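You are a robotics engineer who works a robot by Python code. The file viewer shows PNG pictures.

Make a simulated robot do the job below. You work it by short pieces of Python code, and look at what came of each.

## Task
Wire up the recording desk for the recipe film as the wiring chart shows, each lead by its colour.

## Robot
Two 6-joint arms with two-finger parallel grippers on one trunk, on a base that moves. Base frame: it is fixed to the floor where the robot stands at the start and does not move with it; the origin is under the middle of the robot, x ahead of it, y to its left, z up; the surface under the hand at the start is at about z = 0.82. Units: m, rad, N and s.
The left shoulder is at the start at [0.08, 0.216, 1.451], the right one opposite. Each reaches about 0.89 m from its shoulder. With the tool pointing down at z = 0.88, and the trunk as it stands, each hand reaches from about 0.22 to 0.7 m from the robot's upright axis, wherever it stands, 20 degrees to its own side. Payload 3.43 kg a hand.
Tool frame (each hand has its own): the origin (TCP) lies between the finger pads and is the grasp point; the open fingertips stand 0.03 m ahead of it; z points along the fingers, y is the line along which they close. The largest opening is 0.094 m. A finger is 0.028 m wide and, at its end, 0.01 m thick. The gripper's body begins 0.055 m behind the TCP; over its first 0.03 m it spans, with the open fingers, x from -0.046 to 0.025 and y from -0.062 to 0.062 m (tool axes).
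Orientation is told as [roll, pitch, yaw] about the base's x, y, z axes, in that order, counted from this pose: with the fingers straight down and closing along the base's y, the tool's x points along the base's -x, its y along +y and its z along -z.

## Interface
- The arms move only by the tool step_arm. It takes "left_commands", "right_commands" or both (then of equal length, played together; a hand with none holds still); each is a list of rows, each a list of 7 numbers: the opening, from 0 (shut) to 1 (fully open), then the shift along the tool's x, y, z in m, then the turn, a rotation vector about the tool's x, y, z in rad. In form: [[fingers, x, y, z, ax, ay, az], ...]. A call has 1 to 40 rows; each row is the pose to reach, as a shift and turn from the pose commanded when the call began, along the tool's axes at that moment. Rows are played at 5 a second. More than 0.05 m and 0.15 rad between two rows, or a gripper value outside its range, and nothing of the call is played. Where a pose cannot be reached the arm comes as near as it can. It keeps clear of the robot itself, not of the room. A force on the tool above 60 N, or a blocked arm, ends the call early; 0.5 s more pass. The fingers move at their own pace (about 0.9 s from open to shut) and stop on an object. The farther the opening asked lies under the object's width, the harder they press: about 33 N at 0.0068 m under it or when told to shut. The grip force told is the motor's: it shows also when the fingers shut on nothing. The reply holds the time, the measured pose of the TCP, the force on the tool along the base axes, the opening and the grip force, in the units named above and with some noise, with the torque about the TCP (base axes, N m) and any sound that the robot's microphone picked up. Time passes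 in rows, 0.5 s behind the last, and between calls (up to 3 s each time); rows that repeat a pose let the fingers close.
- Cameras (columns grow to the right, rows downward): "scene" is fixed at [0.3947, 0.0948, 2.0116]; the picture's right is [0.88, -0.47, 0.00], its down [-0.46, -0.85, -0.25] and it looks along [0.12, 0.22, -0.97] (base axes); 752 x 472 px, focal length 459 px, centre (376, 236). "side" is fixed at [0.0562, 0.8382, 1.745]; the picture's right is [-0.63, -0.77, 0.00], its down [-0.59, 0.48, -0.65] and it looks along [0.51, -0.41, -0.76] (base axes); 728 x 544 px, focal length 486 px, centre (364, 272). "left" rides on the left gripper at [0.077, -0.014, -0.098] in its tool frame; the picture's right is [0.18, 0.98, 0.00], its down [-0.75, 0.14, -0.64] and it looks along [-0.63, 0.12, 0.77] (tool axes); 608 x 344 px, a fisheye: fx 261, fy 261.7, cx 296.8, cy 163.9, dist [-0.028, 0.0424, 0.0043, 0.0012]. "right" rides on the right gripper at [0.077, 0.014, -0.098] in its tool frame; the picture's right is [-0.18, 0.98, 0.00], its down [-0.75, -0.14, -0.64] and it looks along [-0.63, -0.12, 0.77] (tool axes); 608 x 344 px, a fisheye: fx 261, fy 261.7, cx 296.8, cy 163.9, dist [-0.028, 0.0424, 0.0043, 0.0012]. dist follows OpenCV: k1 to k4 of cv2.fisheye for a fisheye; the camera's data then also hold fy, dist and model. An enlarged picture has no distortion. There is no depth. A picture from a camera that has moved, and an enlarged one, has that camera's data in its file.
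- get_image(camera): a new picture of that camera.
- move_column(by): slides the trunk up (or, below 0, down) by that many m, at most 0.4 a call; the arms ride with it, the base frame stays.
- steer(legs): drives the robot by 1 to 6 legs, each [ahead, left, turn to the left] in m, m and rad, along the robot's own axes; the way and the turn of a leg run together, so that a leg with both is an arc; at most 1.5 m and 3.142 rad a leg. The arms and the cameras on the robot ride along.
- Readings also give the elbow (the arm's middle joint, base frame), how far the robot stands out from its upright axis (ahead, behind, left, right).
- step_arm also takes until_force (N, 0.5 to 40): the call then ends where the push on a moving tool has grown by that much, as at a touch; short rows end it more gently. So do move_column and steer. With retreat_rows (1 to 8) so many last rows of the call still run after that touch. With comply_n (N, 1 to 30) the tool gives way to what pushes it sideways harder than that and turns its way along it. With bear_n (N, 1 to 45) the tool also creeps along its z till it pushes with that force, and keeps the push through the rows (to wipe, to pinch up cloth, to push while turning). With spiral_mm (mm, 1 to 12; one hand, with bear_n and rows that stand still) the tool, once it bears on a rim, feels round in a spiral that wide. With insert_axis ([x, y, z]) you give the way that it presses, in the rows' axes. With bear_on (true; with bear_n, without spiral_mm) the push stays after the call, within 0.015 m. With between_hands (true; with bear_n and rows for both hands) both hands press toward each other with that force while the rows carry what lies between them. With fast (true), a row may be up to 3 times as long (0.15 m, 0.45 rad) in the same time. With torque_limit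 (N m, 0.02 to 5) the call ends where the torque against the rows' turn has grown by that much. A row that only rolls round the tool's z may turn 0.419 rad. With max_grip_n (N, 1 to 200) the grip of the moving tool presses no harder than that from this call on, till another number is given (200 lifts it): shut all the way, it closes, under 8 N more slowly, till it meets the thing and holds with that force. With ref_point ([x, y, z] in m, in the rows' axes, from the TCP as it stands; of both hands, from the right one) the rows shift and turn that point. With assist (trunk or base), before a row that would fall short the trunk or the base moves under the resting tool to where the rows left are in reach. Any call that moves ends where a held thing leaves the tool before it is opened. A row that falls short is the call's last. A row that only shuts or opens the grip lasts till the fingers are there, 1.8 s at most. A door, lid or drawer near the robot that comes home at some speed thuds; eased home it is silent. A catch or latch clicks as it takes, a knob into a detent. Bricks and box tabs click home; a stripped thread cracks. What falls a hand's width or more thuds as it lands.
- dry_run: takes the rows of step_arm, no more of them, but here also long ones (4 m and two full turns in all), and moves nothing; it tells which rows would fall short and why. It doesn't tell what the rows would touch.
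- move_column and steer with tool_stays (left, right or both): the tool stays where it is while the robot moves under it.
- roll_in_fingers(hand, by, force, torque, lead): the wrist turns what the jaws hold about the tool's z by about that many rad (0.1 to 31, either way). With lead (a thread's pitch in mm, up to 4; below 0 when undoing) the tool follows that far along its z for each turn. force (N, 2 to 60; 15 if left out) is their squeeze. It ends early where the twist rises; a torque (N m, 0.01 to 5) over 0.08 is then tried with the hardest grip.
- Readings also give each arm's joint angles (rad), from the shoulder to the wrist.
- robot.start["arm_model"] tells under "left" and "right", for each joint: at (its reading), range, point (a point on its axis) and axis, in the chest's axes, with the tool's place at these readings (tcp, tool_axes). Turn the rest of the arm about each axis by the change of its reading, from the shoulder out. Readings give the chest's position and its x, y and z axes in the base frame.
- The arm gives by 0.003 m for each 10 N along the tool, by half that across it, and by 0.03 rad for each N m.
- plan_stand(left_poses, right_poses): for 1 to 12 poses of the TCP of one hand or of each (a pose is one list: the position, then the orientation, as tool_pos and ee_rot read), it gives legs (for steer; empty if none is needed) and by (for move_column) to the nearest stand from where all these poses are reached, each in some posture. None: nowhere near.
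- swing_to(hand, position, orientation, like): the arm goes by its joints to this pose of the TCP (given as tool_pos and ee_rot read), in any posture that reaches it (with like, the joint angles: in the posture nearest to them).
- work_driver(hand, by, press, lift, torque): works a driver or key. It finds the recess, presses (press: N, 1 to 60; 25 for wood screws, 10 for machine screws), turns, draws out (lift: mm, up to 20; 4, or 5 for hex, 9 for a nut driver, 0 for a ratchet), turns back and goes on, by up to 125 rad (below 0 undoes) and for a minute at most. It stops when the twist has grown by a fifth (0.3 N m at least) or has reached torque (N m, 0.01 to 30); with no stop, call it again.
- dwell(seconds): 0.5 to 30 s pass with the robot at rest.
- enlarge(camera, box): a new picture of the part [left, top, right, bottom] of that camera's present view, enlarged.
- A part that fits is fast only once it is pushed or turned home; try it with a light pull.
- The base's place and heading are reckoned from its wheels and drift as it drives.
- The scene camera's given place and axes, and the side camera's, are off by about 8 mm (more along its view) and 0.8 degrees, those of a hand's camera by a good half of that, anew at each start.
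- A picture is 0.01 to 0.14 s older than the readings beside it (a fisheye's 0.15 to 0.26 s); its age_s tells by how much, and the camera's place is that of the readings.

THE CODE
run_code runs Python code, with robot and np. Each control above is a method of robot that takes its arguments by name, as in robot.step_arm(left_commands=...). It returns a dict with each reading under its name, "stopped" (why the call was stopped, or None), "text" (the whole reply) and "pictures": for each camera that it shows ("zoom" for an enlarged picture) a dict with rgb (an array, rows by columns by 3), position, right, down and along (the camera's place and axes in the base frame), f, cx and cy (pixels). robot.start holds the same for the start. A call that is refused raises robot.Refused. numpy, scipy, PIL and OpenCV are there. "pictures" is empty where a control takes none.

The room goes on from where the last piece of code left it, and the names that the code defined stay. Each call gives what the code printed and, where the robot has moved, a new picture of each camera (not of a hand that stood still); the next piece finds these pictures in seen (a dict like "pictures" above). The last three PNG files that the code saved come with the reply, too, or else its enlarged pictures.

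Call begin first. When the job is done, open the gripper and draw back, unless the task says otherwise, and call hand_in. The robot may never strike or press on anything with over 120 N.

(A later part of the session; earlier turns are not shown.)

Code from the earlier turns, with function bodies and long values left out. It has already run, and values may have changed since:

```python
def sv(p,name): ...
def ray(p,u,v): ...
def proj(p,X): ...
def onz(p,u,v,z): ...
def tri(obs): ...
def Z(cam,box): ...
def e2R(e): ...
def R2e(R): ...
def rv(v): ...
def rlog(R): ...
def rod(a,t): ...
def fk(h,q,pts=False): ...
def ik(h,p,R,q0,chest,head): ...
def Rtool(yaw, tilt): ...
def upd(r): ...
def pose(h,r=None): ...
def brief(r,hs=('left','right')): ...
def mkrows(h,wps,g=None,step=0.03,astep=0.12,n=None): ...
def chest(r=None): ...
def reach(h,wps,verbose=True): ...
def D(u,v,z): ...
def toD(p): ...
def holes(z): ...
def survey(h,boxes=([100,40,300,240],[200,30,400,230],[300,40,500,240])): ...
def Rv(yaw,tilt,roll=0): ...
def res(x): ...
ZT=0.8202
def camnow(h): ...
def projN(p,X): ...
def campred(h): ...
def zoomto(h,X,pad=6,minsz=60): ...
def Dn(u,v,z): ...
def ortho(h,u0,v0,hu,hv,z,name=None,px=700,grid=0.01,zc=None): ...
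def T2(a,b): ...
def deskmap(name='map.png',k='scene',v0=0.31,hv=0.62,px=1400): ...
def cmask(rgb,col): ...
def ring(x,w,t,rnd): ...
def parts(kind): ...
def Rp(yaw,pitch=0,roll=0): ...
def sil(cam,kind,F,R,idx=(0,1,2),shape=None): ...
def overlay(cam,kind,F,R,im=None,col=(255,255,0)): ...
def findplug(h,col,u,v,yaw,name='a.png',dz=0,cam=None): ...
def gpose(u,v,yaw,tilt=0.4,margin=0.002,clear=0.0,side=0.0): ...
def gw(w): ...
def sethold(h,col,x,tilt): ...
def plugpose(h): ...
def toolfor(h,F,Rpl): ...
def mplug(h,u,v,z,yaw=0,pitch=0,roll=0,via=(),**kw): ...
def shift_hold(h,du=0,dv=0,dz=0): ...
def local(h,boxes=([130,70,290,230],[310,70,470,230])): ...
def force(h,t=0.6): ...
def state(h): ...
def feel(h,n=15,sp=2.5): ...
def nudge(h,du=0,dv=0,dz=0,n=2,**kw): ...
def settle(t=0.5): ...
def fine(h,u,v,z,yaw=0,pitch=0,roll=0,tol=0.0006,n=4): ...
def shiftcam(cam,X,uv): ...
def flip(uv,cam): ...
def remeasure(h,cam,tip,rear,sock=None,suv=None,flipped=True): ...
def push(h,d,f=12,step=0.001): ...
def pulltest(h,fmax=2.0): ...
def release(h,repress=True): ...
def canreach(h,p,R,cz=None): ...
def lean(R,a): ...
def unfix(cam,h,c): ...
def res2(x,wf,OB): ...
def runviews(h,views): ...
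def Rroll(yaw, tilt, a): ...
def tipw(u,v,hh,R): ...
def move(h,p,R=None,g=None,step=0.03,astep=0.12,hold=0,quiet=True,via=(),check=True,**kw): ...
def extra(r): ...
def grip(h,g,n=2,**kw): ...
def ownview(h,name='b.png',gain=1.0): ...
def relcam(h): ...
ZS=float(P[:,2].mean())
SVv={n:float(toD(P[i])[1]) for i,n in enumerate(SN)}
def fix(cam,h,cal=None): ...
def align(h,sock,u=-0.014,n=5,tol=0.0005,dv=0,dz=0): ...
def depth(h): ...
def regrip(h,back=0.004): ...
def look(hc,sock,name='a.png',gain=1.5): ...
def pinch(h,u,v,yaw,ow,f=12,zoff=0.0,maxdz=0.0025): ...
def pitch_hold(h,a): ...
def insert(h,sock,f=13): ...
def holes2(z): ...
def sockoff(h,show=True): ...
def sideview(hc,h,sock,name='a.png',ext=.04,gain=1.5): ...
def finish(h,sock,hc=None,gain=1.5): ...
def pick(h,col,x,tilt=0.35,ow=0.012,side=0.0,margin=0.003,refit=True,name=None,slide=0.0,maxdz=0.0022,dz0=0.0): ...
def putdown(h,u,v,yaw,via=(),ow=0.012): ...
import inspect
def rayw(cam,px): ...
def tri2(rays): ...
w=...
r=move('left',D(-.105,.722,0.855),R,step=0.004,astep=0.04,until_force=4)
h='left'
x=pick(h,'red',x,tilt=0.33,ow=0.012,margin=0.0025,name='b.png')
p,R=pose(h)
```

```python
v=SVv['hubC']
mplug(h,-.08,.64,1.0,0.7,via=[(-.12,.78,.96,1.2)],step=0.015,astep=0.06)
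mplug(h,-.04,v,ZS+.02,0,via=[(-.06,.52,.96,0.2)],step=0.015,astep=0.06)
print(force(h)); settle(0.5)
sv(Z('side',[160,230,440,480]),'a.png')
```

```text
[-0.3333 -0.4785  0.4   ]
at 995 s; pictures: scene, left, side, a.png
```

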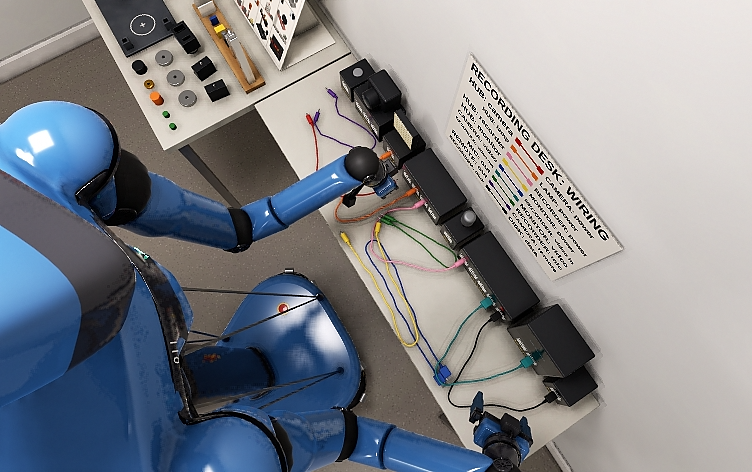

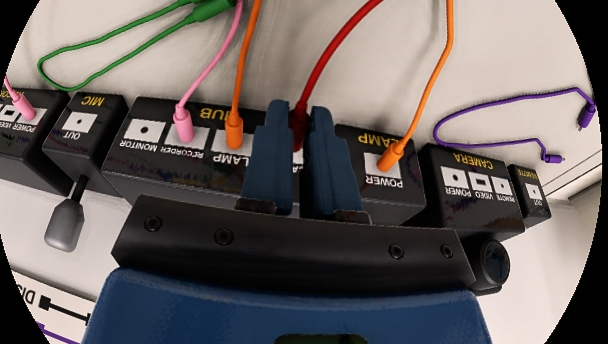

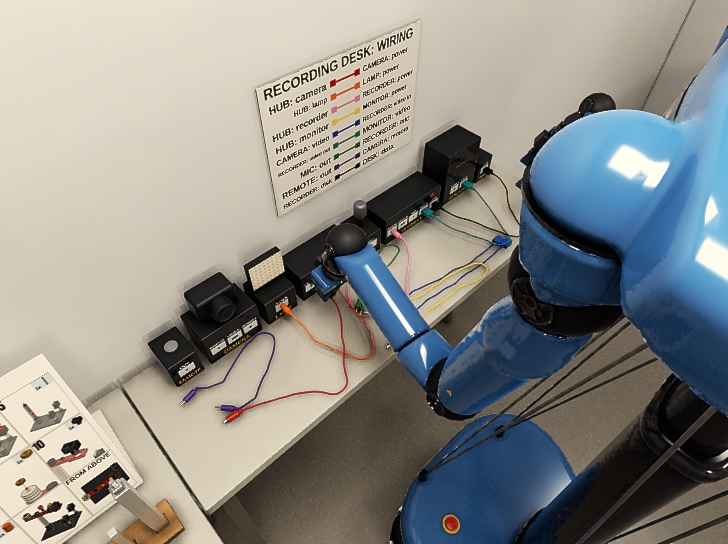

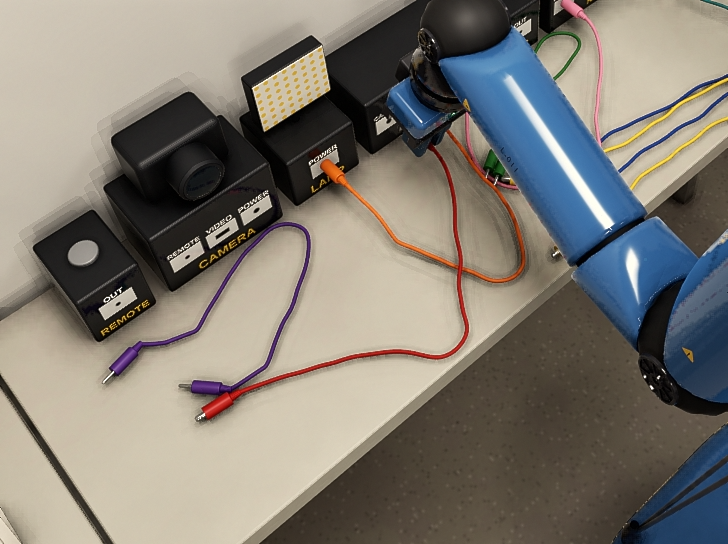

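```python
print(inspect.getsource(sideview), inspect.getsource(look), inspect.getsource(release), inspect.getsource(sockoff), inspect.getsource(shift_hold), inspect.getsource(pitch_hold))
tgt=(D(-.095,v-.165,.94),Rv(1.25,.7)); via=[(D(-.14,0.05,1.02),Rv(0.9,.6)),(D(-.11,v-.19,.99),Rv(1.25,.7))]
print(reach('right',via+[tgt])[0])
move('right',*tgt,via=via,step=0.025,astep=0.1)
align(h,'hubC',u=-0.018,n=2)
ownview(h,'b.png'); sideview('right',h,'hubC','c.png')
```

```text
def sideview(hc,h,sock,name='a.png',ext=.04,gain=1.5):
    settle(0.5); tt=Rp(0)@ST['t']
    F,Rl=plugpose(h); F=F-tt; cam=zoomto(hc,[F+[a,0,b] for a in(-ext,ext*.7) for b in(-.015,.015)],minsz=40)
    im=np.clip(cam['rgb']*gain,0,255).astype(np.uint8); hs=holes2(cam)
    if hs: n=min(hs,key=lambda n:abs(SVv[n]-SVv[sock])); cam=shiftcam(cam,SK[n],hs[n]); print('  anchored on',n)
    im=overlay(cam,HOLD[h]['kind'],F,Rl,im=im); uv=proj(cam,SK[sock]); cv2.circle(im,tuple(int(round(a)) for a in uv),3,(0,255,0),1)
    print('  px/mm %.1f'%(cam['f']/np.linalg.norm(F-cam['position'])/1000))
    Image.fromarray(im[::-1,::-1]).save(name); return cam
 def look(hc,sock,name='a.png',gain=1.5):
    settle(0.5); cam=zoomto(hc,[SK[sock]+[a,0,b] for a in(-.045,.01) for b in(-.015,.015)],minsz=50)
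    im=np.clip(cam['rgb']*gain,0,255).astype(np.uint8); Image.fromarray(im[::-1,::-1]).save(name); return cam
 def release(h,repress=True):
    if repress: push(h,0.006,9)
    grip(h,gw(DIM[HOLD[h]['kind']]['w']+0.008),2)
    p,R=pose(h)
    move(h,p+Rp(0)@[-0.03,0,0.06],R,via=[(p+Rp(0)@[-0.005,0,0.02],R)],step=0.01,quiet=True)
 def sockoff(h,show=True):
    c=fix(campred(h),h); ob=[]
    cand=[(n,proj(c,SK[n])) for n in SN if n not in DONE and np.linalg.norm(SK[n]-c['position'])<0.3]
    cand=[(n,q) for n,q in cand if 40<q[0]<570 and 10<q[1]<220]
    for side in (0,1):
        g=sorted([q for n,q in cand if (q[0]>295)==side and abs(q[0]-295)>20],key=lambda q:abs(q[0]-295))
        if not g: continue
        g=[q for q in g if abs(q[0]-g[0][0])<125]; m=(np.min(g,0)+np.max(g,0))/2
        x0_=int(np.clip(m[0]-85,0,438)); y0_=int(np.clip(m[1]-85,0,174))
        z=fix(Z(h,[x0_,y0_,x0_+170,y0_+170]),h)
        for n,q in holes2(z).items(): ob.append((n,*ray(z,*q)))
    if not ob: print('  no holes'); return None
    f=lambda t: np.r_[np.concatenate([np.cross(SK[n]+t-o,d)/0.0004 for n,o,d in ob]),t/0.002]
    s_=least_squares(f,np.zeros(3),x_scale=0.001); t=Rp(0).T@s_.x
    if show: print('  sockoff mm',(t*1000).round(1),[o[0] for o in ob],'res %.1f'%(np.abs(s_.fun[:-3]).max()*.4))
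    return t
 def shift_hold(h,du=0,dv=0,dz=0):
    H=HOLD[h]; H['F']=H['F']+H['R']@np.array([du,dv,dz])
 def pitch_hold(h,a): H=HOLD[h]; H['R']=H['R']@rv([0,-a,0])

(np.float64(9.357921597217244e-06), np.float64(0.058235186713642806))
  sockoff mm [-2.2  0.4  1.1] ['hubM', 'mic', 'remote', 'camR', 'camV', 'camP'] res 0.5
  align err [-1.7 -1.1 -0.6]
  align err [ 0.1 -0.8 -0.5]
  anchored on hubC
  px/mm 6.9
at 1004 s; pictures: scene, right, left, side, b.png, c.png
```

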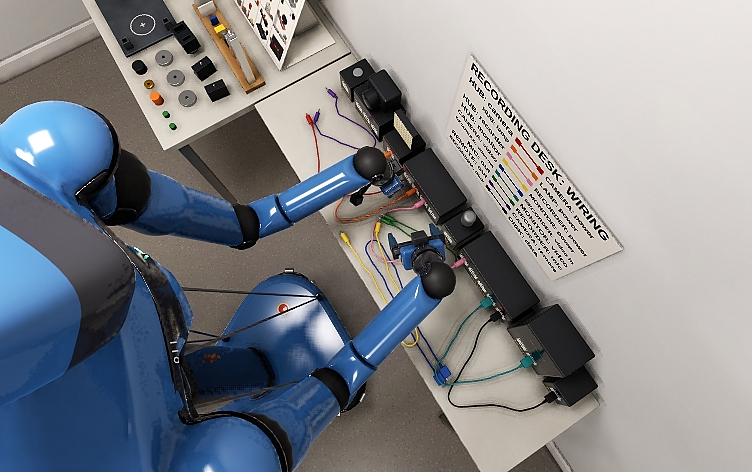

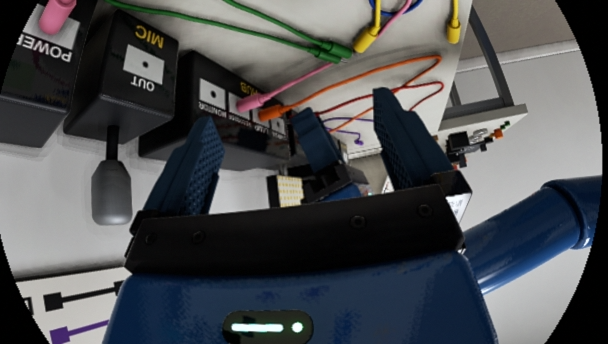

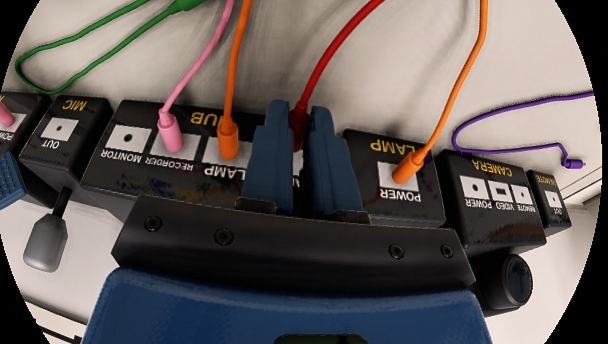

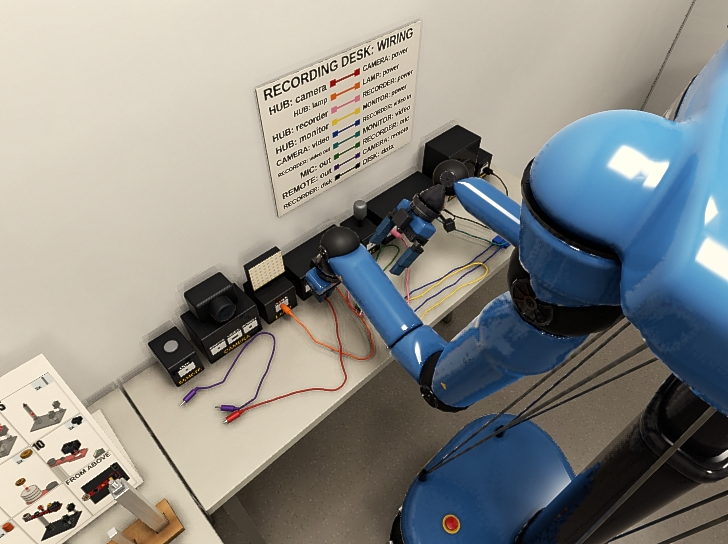

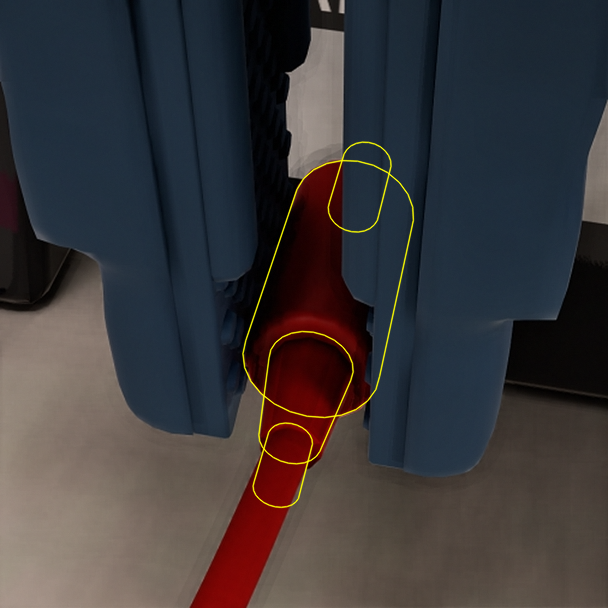

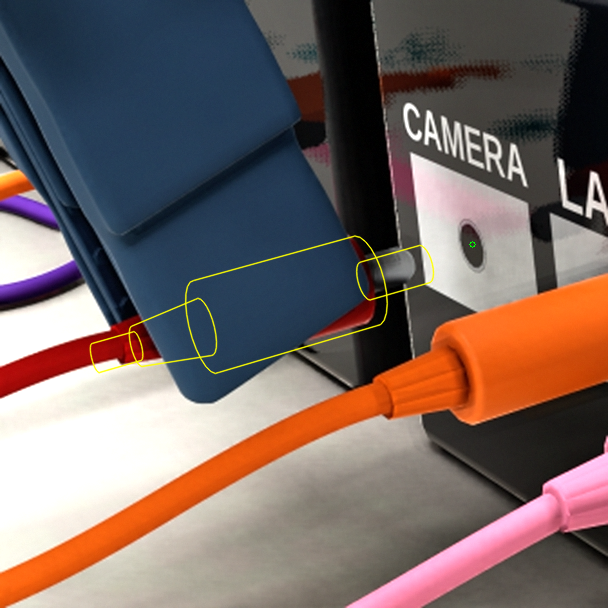

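```python
finish(h,'hubC','right')
```

```text
sockoff mm [-1.3 -0.8  0.4] ['hubM', 'mic', 'remote', 'camR', 'camV', 'camP'] res 0.5
  align err [ 0.1  2.  -0.4]
  align err [ 0.   0.3 -0.1]
  >> stopped in row 12 (left hand): the force on the tool changed by as much as was asked; the commanded pose now l
  plug u=-5.9 mm F [-0.1  0.5 -2. ] w 0.0113
  >> heard: snap
  >> stopped in row 13 (left hand): the force on the tool changed by as much as was asked; the commanded pose now l
  plug u=-0.2 mm F [-3.6 -1.5  1.5] w 0.0113
snap True
  plug [ -1.  474.2 861.2] F [-4.  -1.5  1.5] w 0.0113
  pull: F [ 2.5 -2.1 -0.8] moved mm -0.0
holds True
  >> stopped in row 6 (left hand): the force on the tool changed by as much as was asked; the commanded pose now li
  grip w=0.0205 f=0
at 1025 s; pictures: scene, left, side, a.png
```

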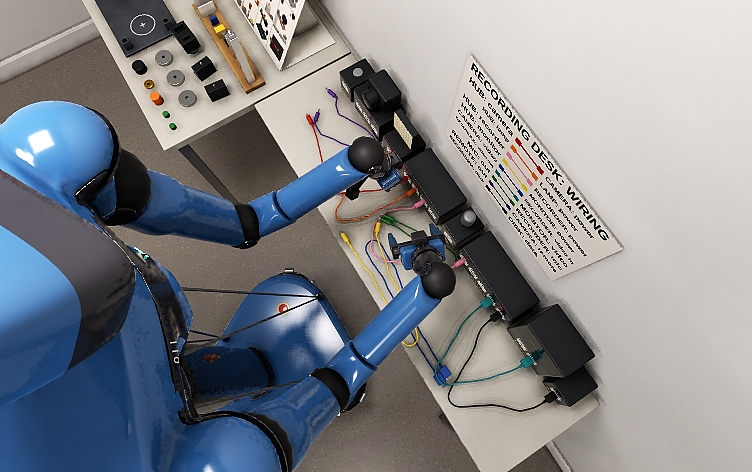

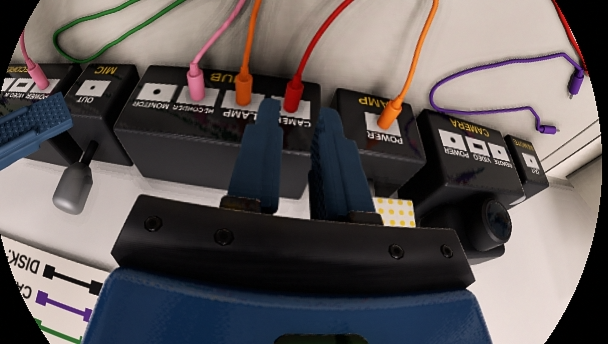

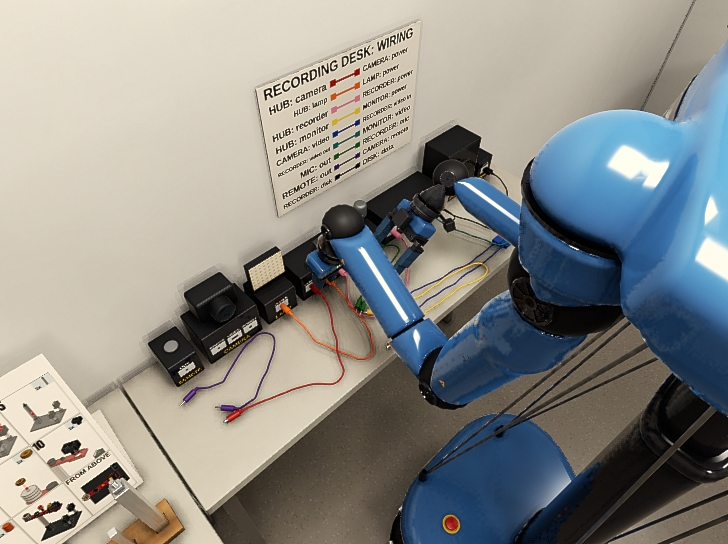

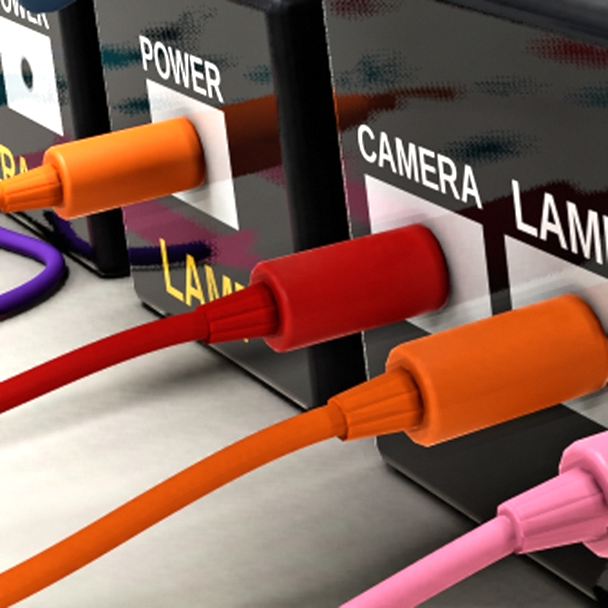

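```python
move(h,D(-.13,.765,.915),Rv(1.45,0.33),via=[(D(-.10,.60,.99),Rv(0.7,.35))],g=gw(0.03),hold=2); settle(0.6)
ortho('left',-0.12,0.78,0.07,0.08,ZT+.006,'a.png')
```

```text
at 1028 s; pictures: scene, left, side, a.png
```

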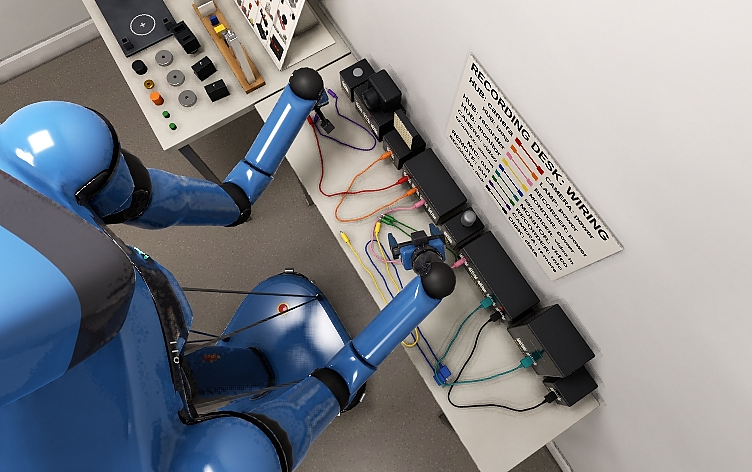

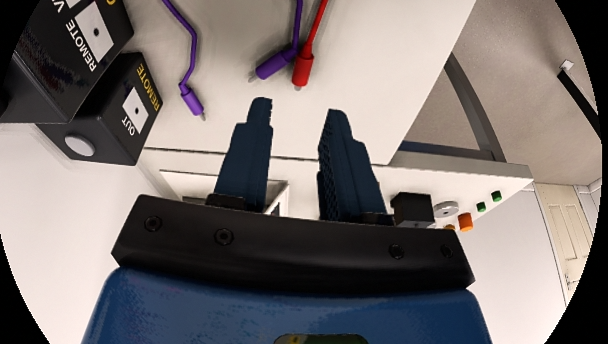

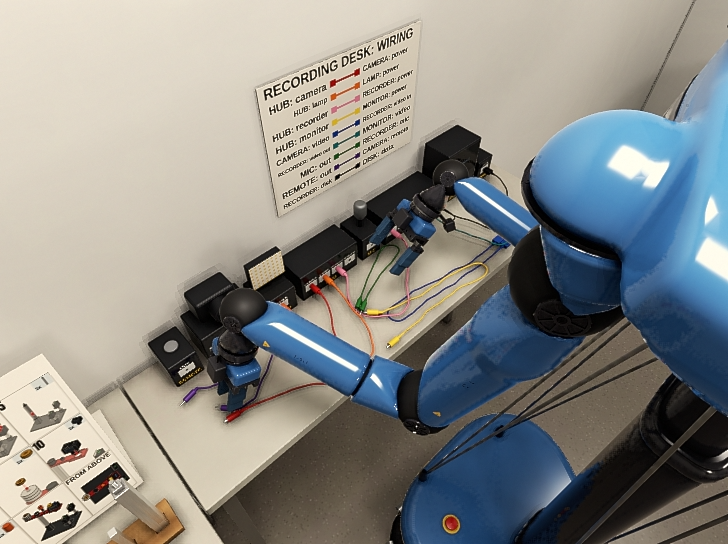

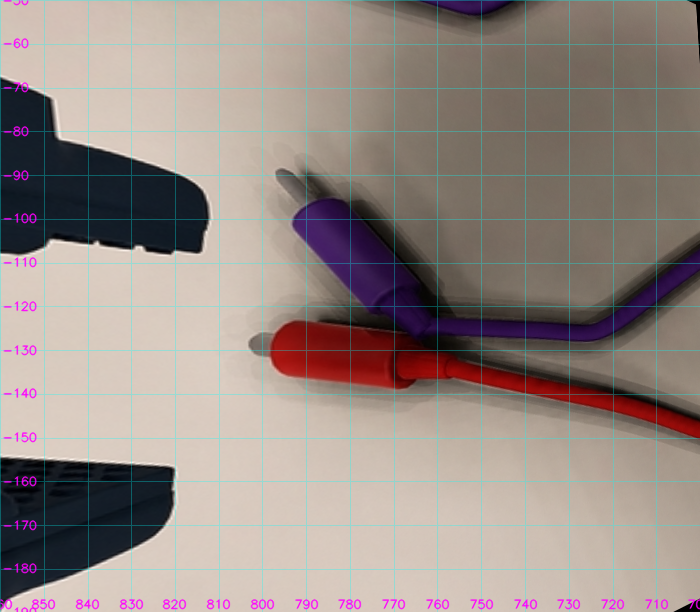

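```python
move(h,D(-.15,.70,.885),Rv(1.32,0.0),g=gw(0.014),hold=2); settle(0.6)
ortho('left',-0.15,0.70,0.05,0.07,ZT+.002,'a.png')
```

```text
at 1030 s; pictures: scene, left, side, a.png
```

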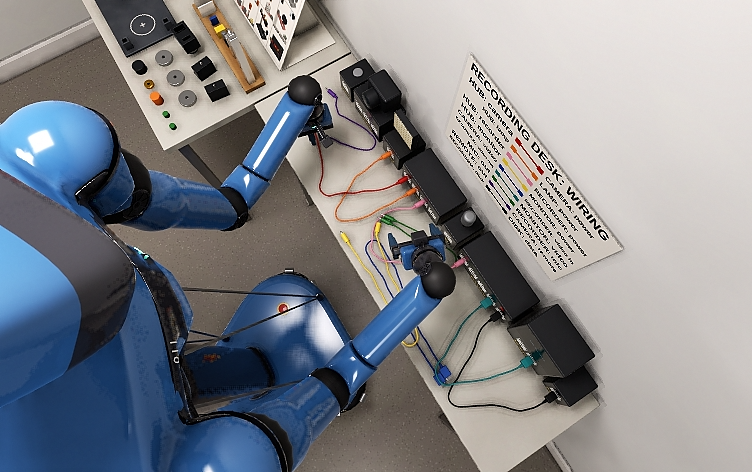

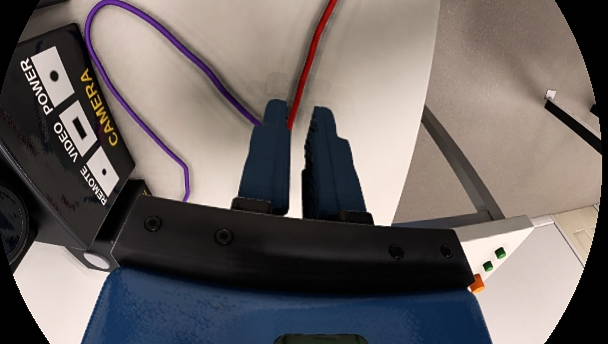

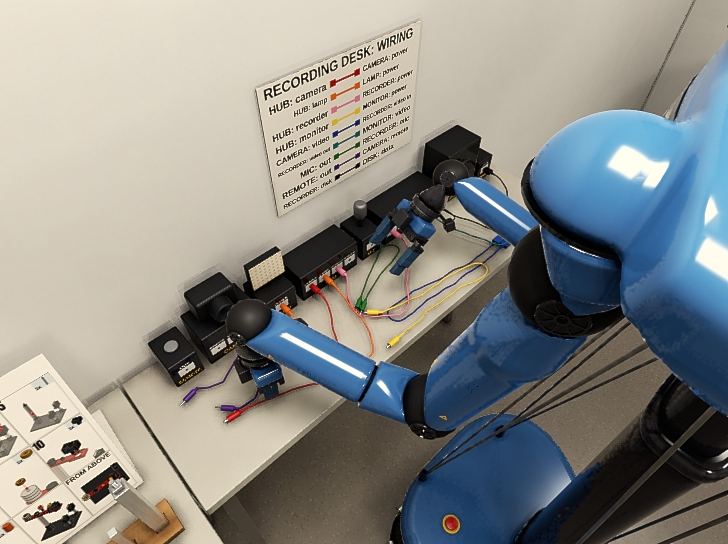

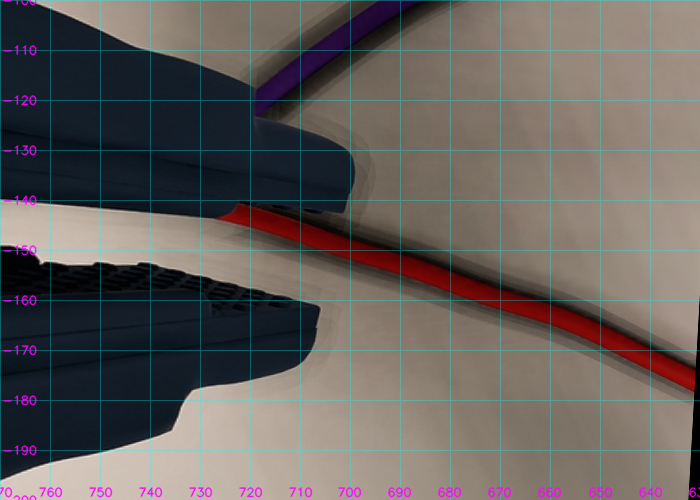

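```python
ok=pinch(h,-.1505,.695,1.25,0.014,f=8); print(ok)
if ok:
    move(h,D(-.175,.682,ZT+.033),Rv(1.42,0),step=0.005,astep=0.04,until_force=6)
    grip(h,gw(.016),2,max_grip_n=200)
    p,R=pose(h); move(h,p+[0,0,0.03],R,step=0.008)
    move(h,D(-.16,.745,.915),Rv(1.5,0.33),g=gw(0.025),hold=2); settle(0.6)
    ortho('left',-0.14,0.76,0.07,0.08,ZT+.006,'a.png')
```

```text
touch dz -0.0014
  grip w=0.0036 f=9
True
  grip w=0.0158 f=0
at 1041 s; pictures: scene, left, side, a.png
```

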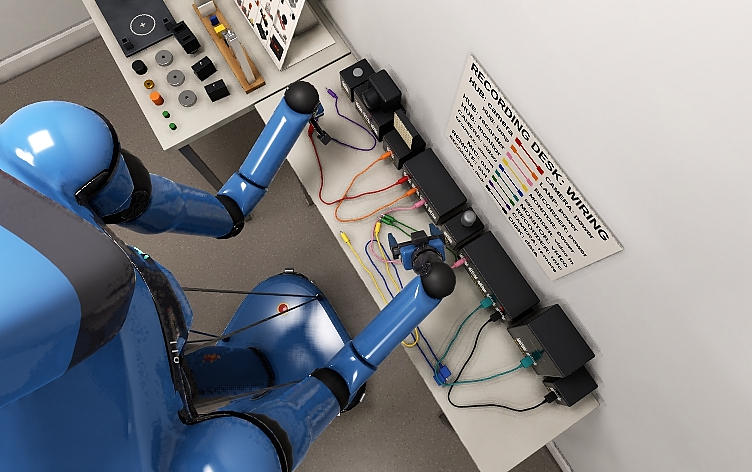

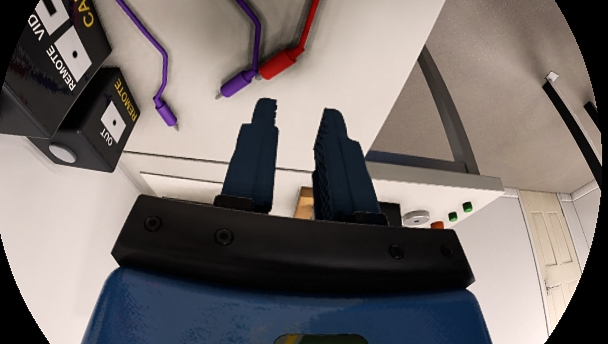

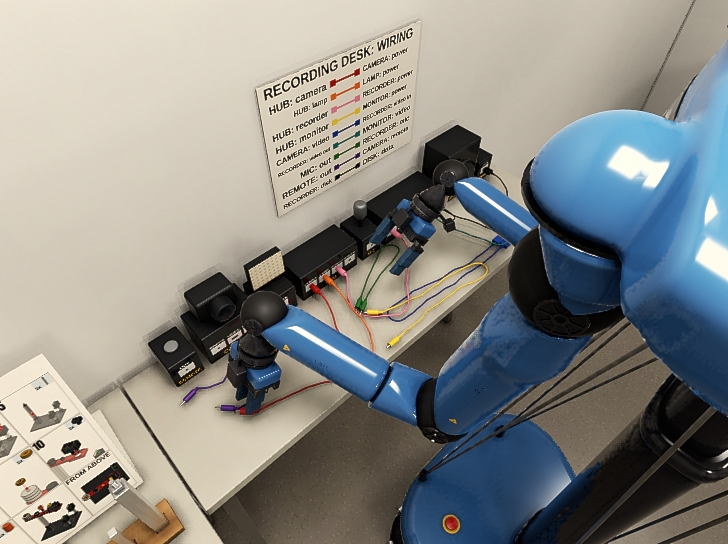

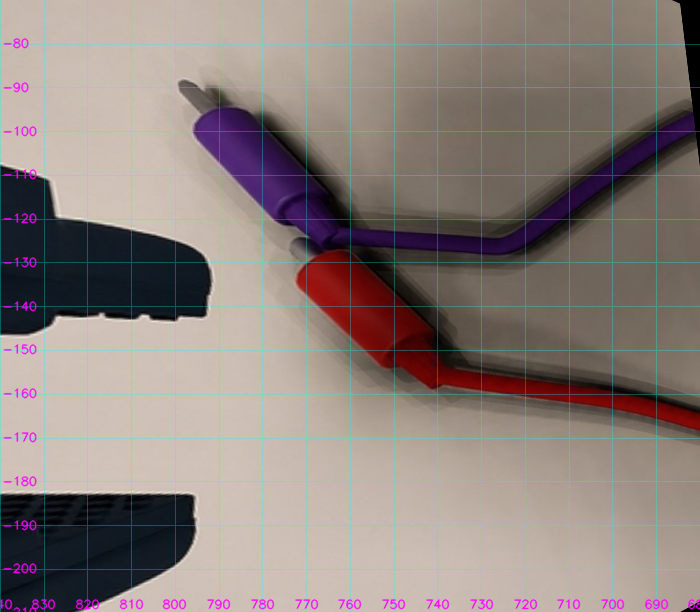

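```python
move(h,D(-.1625,.70,.885),Rv(1.42,0.0),g=gw(0.014),hold=1)
ok=pinch(h,-.1625,.70,1.42,0.016,f=8); print(ok)
if ok:
    move(h,D(-.178,.668,ZT+.033),Rv(1.35,0),step=0.005,astep=0.04,until_force=6)
    grip(h,gw(.016),2,max_grip_n=200)
    p,R=pose(h); move(h,p+[0,0,0.03],R,step=0.008)
    move(h,D(-.16,.72,.91),Rv(1.1,0.43),g=gw(0.025),hold=2); settle(0.6)
    ortho('left',-0.15,0.73,0.07,0.08,ZT+.006,'a.png')
```

```text
touch dz -0.0005
  grip w=0.0036 f=9
True
  grip w=0.0154 f=0
at 1055 s; pictures: scene, left, side, a.png
```

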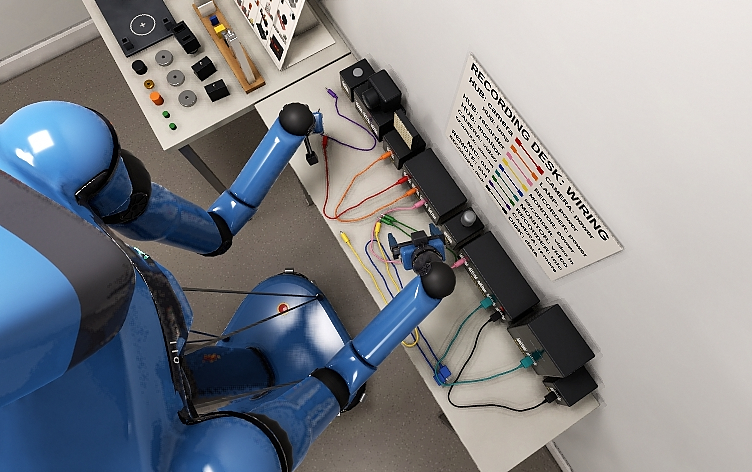

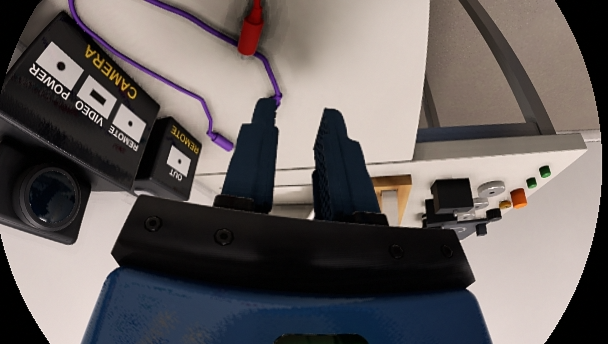

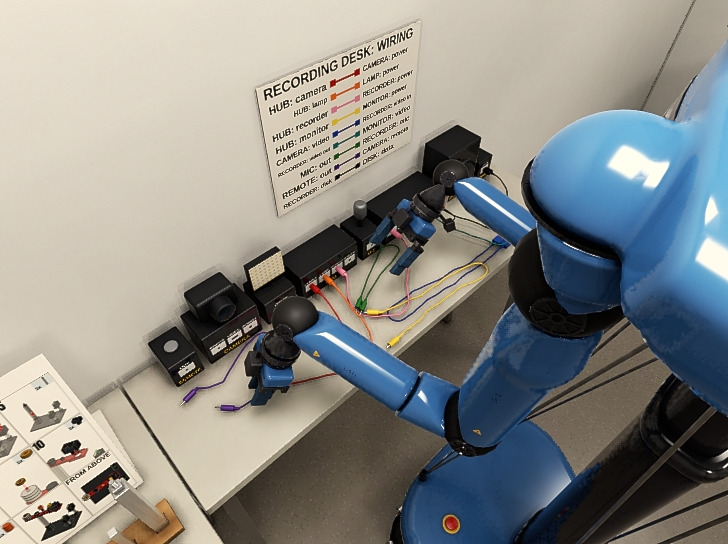

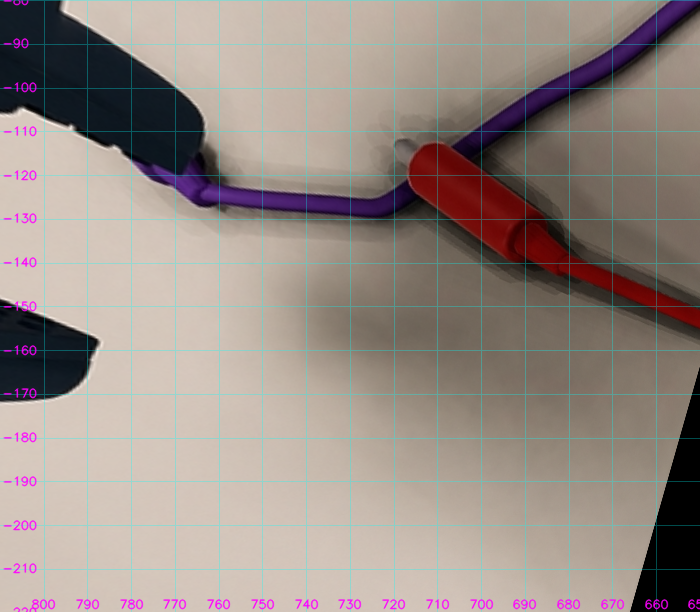

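```python
p,R=gpose(-.117,.712,0.95,0.43)
move(h,p+[0,0,0.03],R,g=gw(.025),hold=2); settle(0.6)
x=findplug(h,'red',-.117,.712,0.95,name='a.png')
x_=findplug(h,'red',-.117,.712,0.95,name='b.png',dz=0.002)
sv(Z('side',[235,365,295,410]),'c.png')
```

```text
plug red u,v,yaw [-0.121   0.7111  0.9573] fill 0.958
plug red u,v,yaw [-0.1222  0.7093  0.9647] fill 0.936
at 1056 s; pictures: scene, left, side, a.png, b.png, c.png
```

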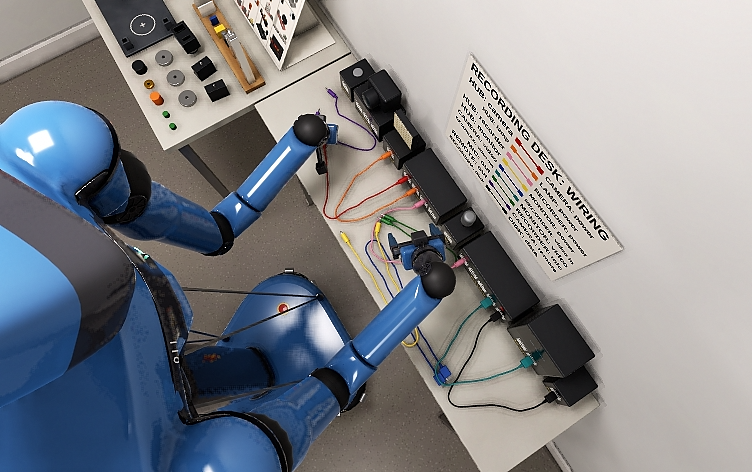

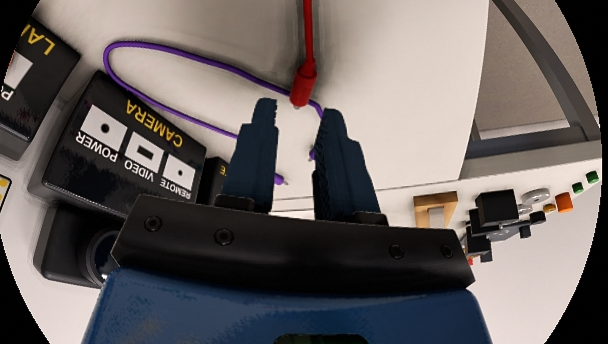

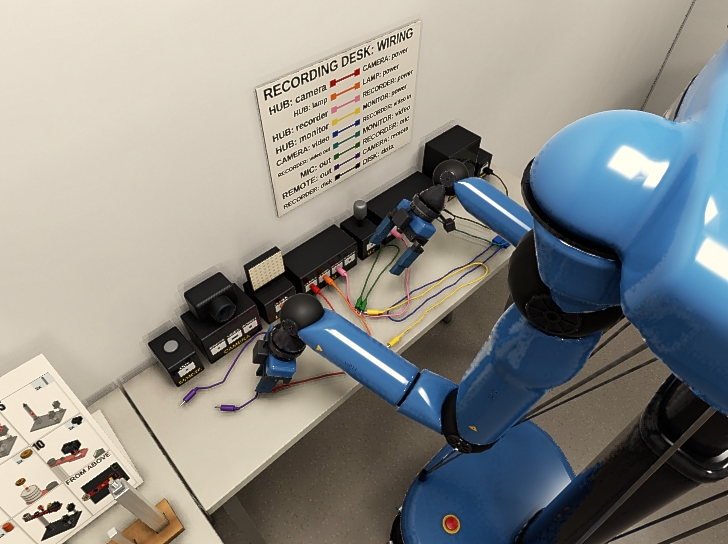

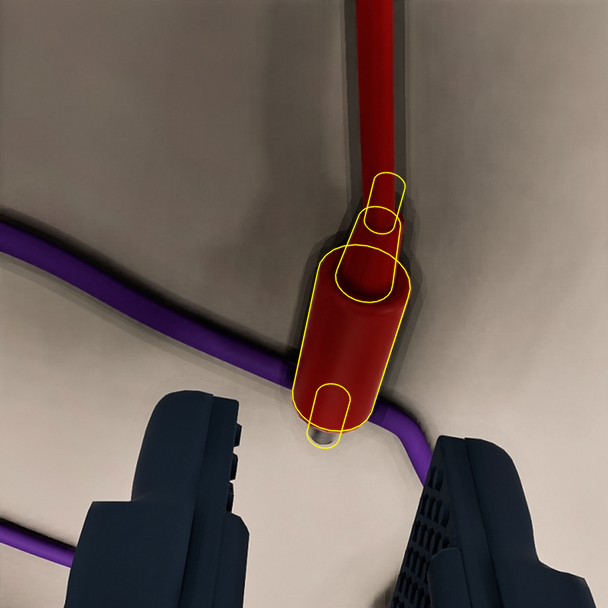

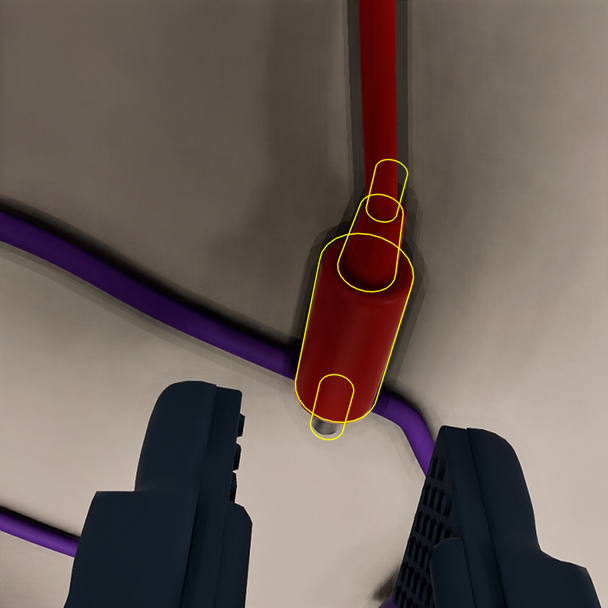

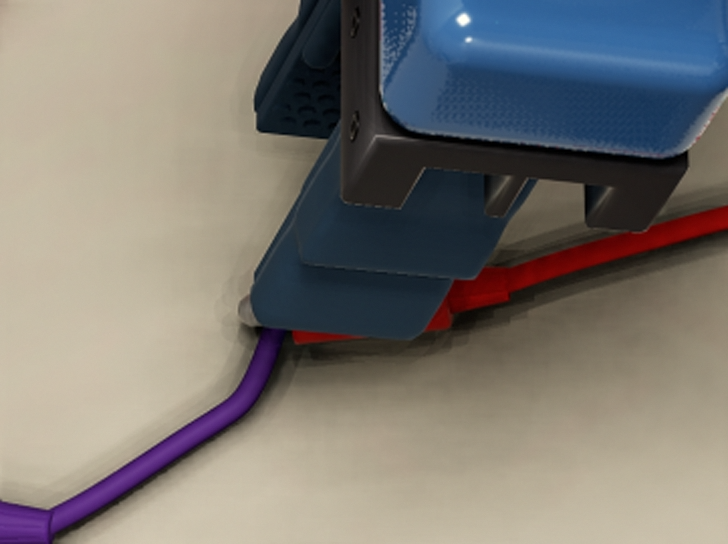

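```python
x=pick(h,'red',x,tilt=0.45,ow=0.012,margin=0.003,name='a.png')
p,R=pose(h); move(h,p+[0,0,0.04],R,step=0.008,hold=1); settle(0.5)
v=SVv['camP']
mplug(h,-.04,v,ZS+.012,0,via=[(-.08,.68,.90,0.5)],step=0.012,astep=0.06)
tgt=(D(-.095,v-.165,.94),Rv(1.25,.7)); via=[(D(-.10,v-.25,.96),Rv(1.25,.7))]
print(reach('right',via+[tgt])[0])
ownview(h,'b.png')
```

```text
plug red u,v,yaw [-0.1221  0.709   0.9585] fill 0.948
touch dz 0.0004
  grip w=0.0114 f=33
hold [-0.0141  0.      0.0367]
(np.float64(5.940757980854912e-06), np.float64(0.5370005251786938))
at 1069 s; pictures: scene, left, side, a.png, b.png
```

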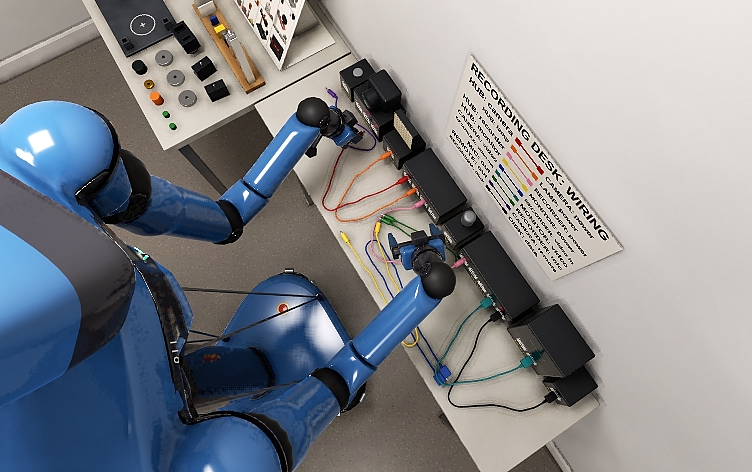

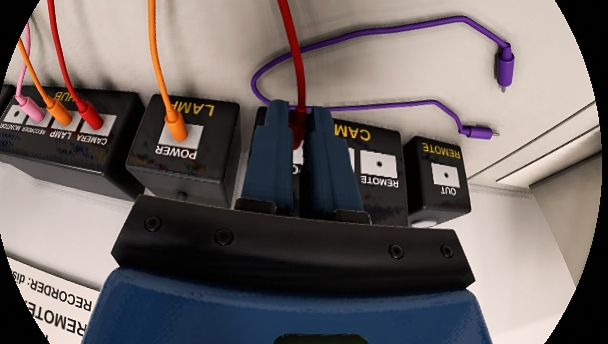

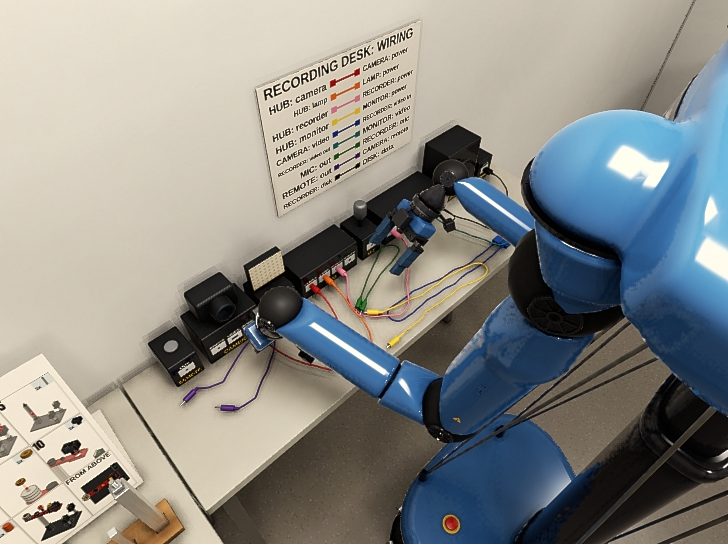

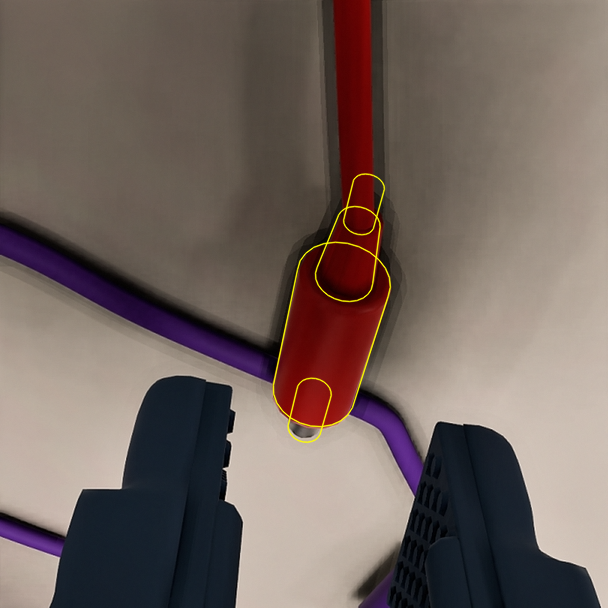

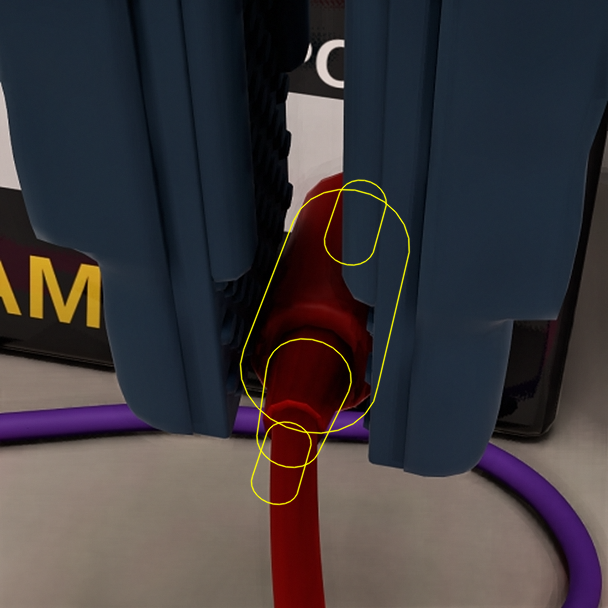

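```python
move('right',*tgt,via=via,step=0.02,astep=0.1)
align(h,'camP',u=-0.018,n=2)
sideview('right',h,'camP','c.png')
```

```text
sockoff mm [-0.7  0.2 -0.8] ['remote', 'camR'] res 0.1
  align err [-1.1  0.2 -1. ]
  align err [-1.2  0.  -0.3]
  anchored on camP
  px/mm 6.9
at 1076 s; pictures: scene, right, left, side, c.png
```

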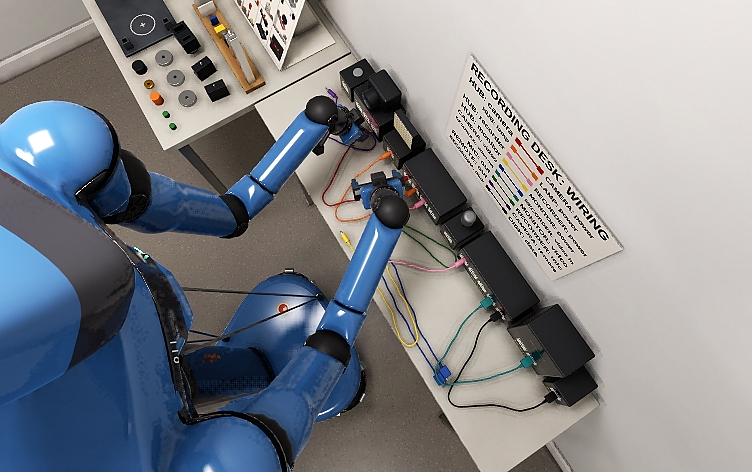

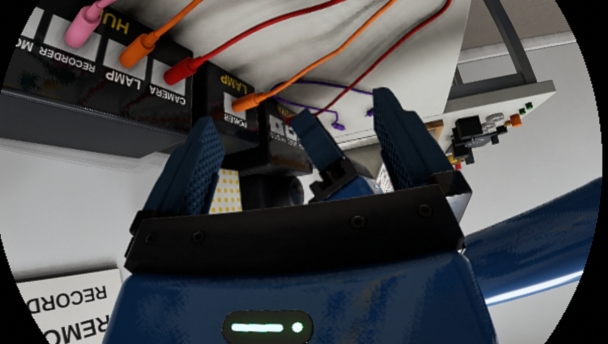

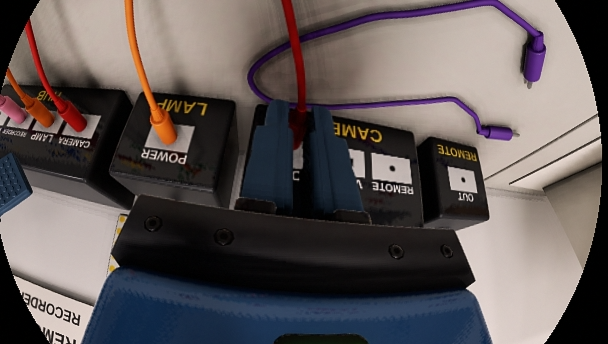

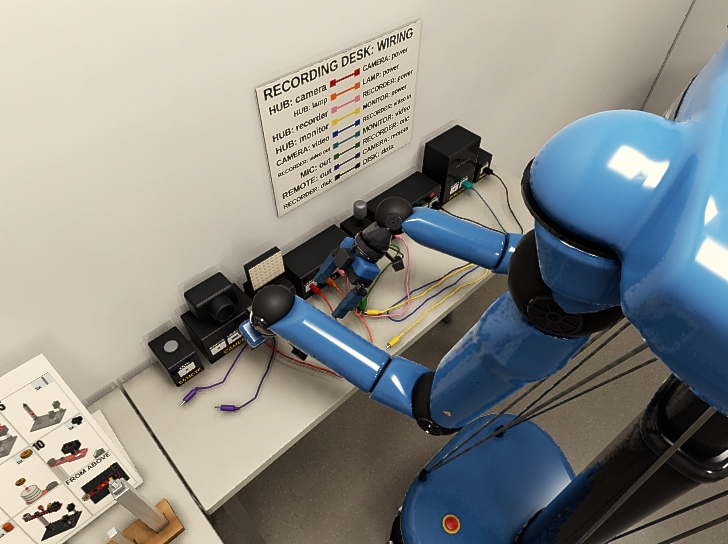

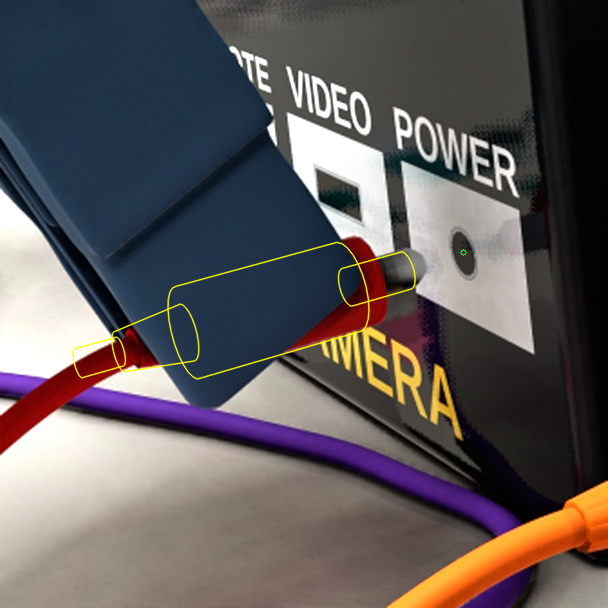

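```python
shift_hold(h,0.0025,0,0)
finish(h,'camP','right')
```

```text
sockoff mm [-0.3 -0.2 -0. ] ['remote', 'camR'] res 0.1
  align err [-0.6  0.   0.2]
  >> stopped in row 12 (left hand): the force on the tool changed by as much as was asked; the commanded pose now l
  plug u=-5.1 mm F [ 0.2 -0.2  0.8] w 0.0114
  >> heard: snap
  >> stopped in row 14 (left hand): the force on the tool changed by as much as was asked; the commanded pose now l
  plug u=-0.2 mm F [-2.9 -0.8 -1.7] w 0.0113
snap True
  plug [ -0.5 644.6 858.5] F [-4.  -1.1 -0.8] w 0.0113
  pull: F [ 2.6 -1.6 -0.5] moved mm -0.0
holds True
  >> stopped in row 6 (left hand): the force on the tool changed by as much as was asked; the commanded pose now li
  grip w=0.0213 f=0
at 1095 s; pictures: scene, left, side, a.png
```

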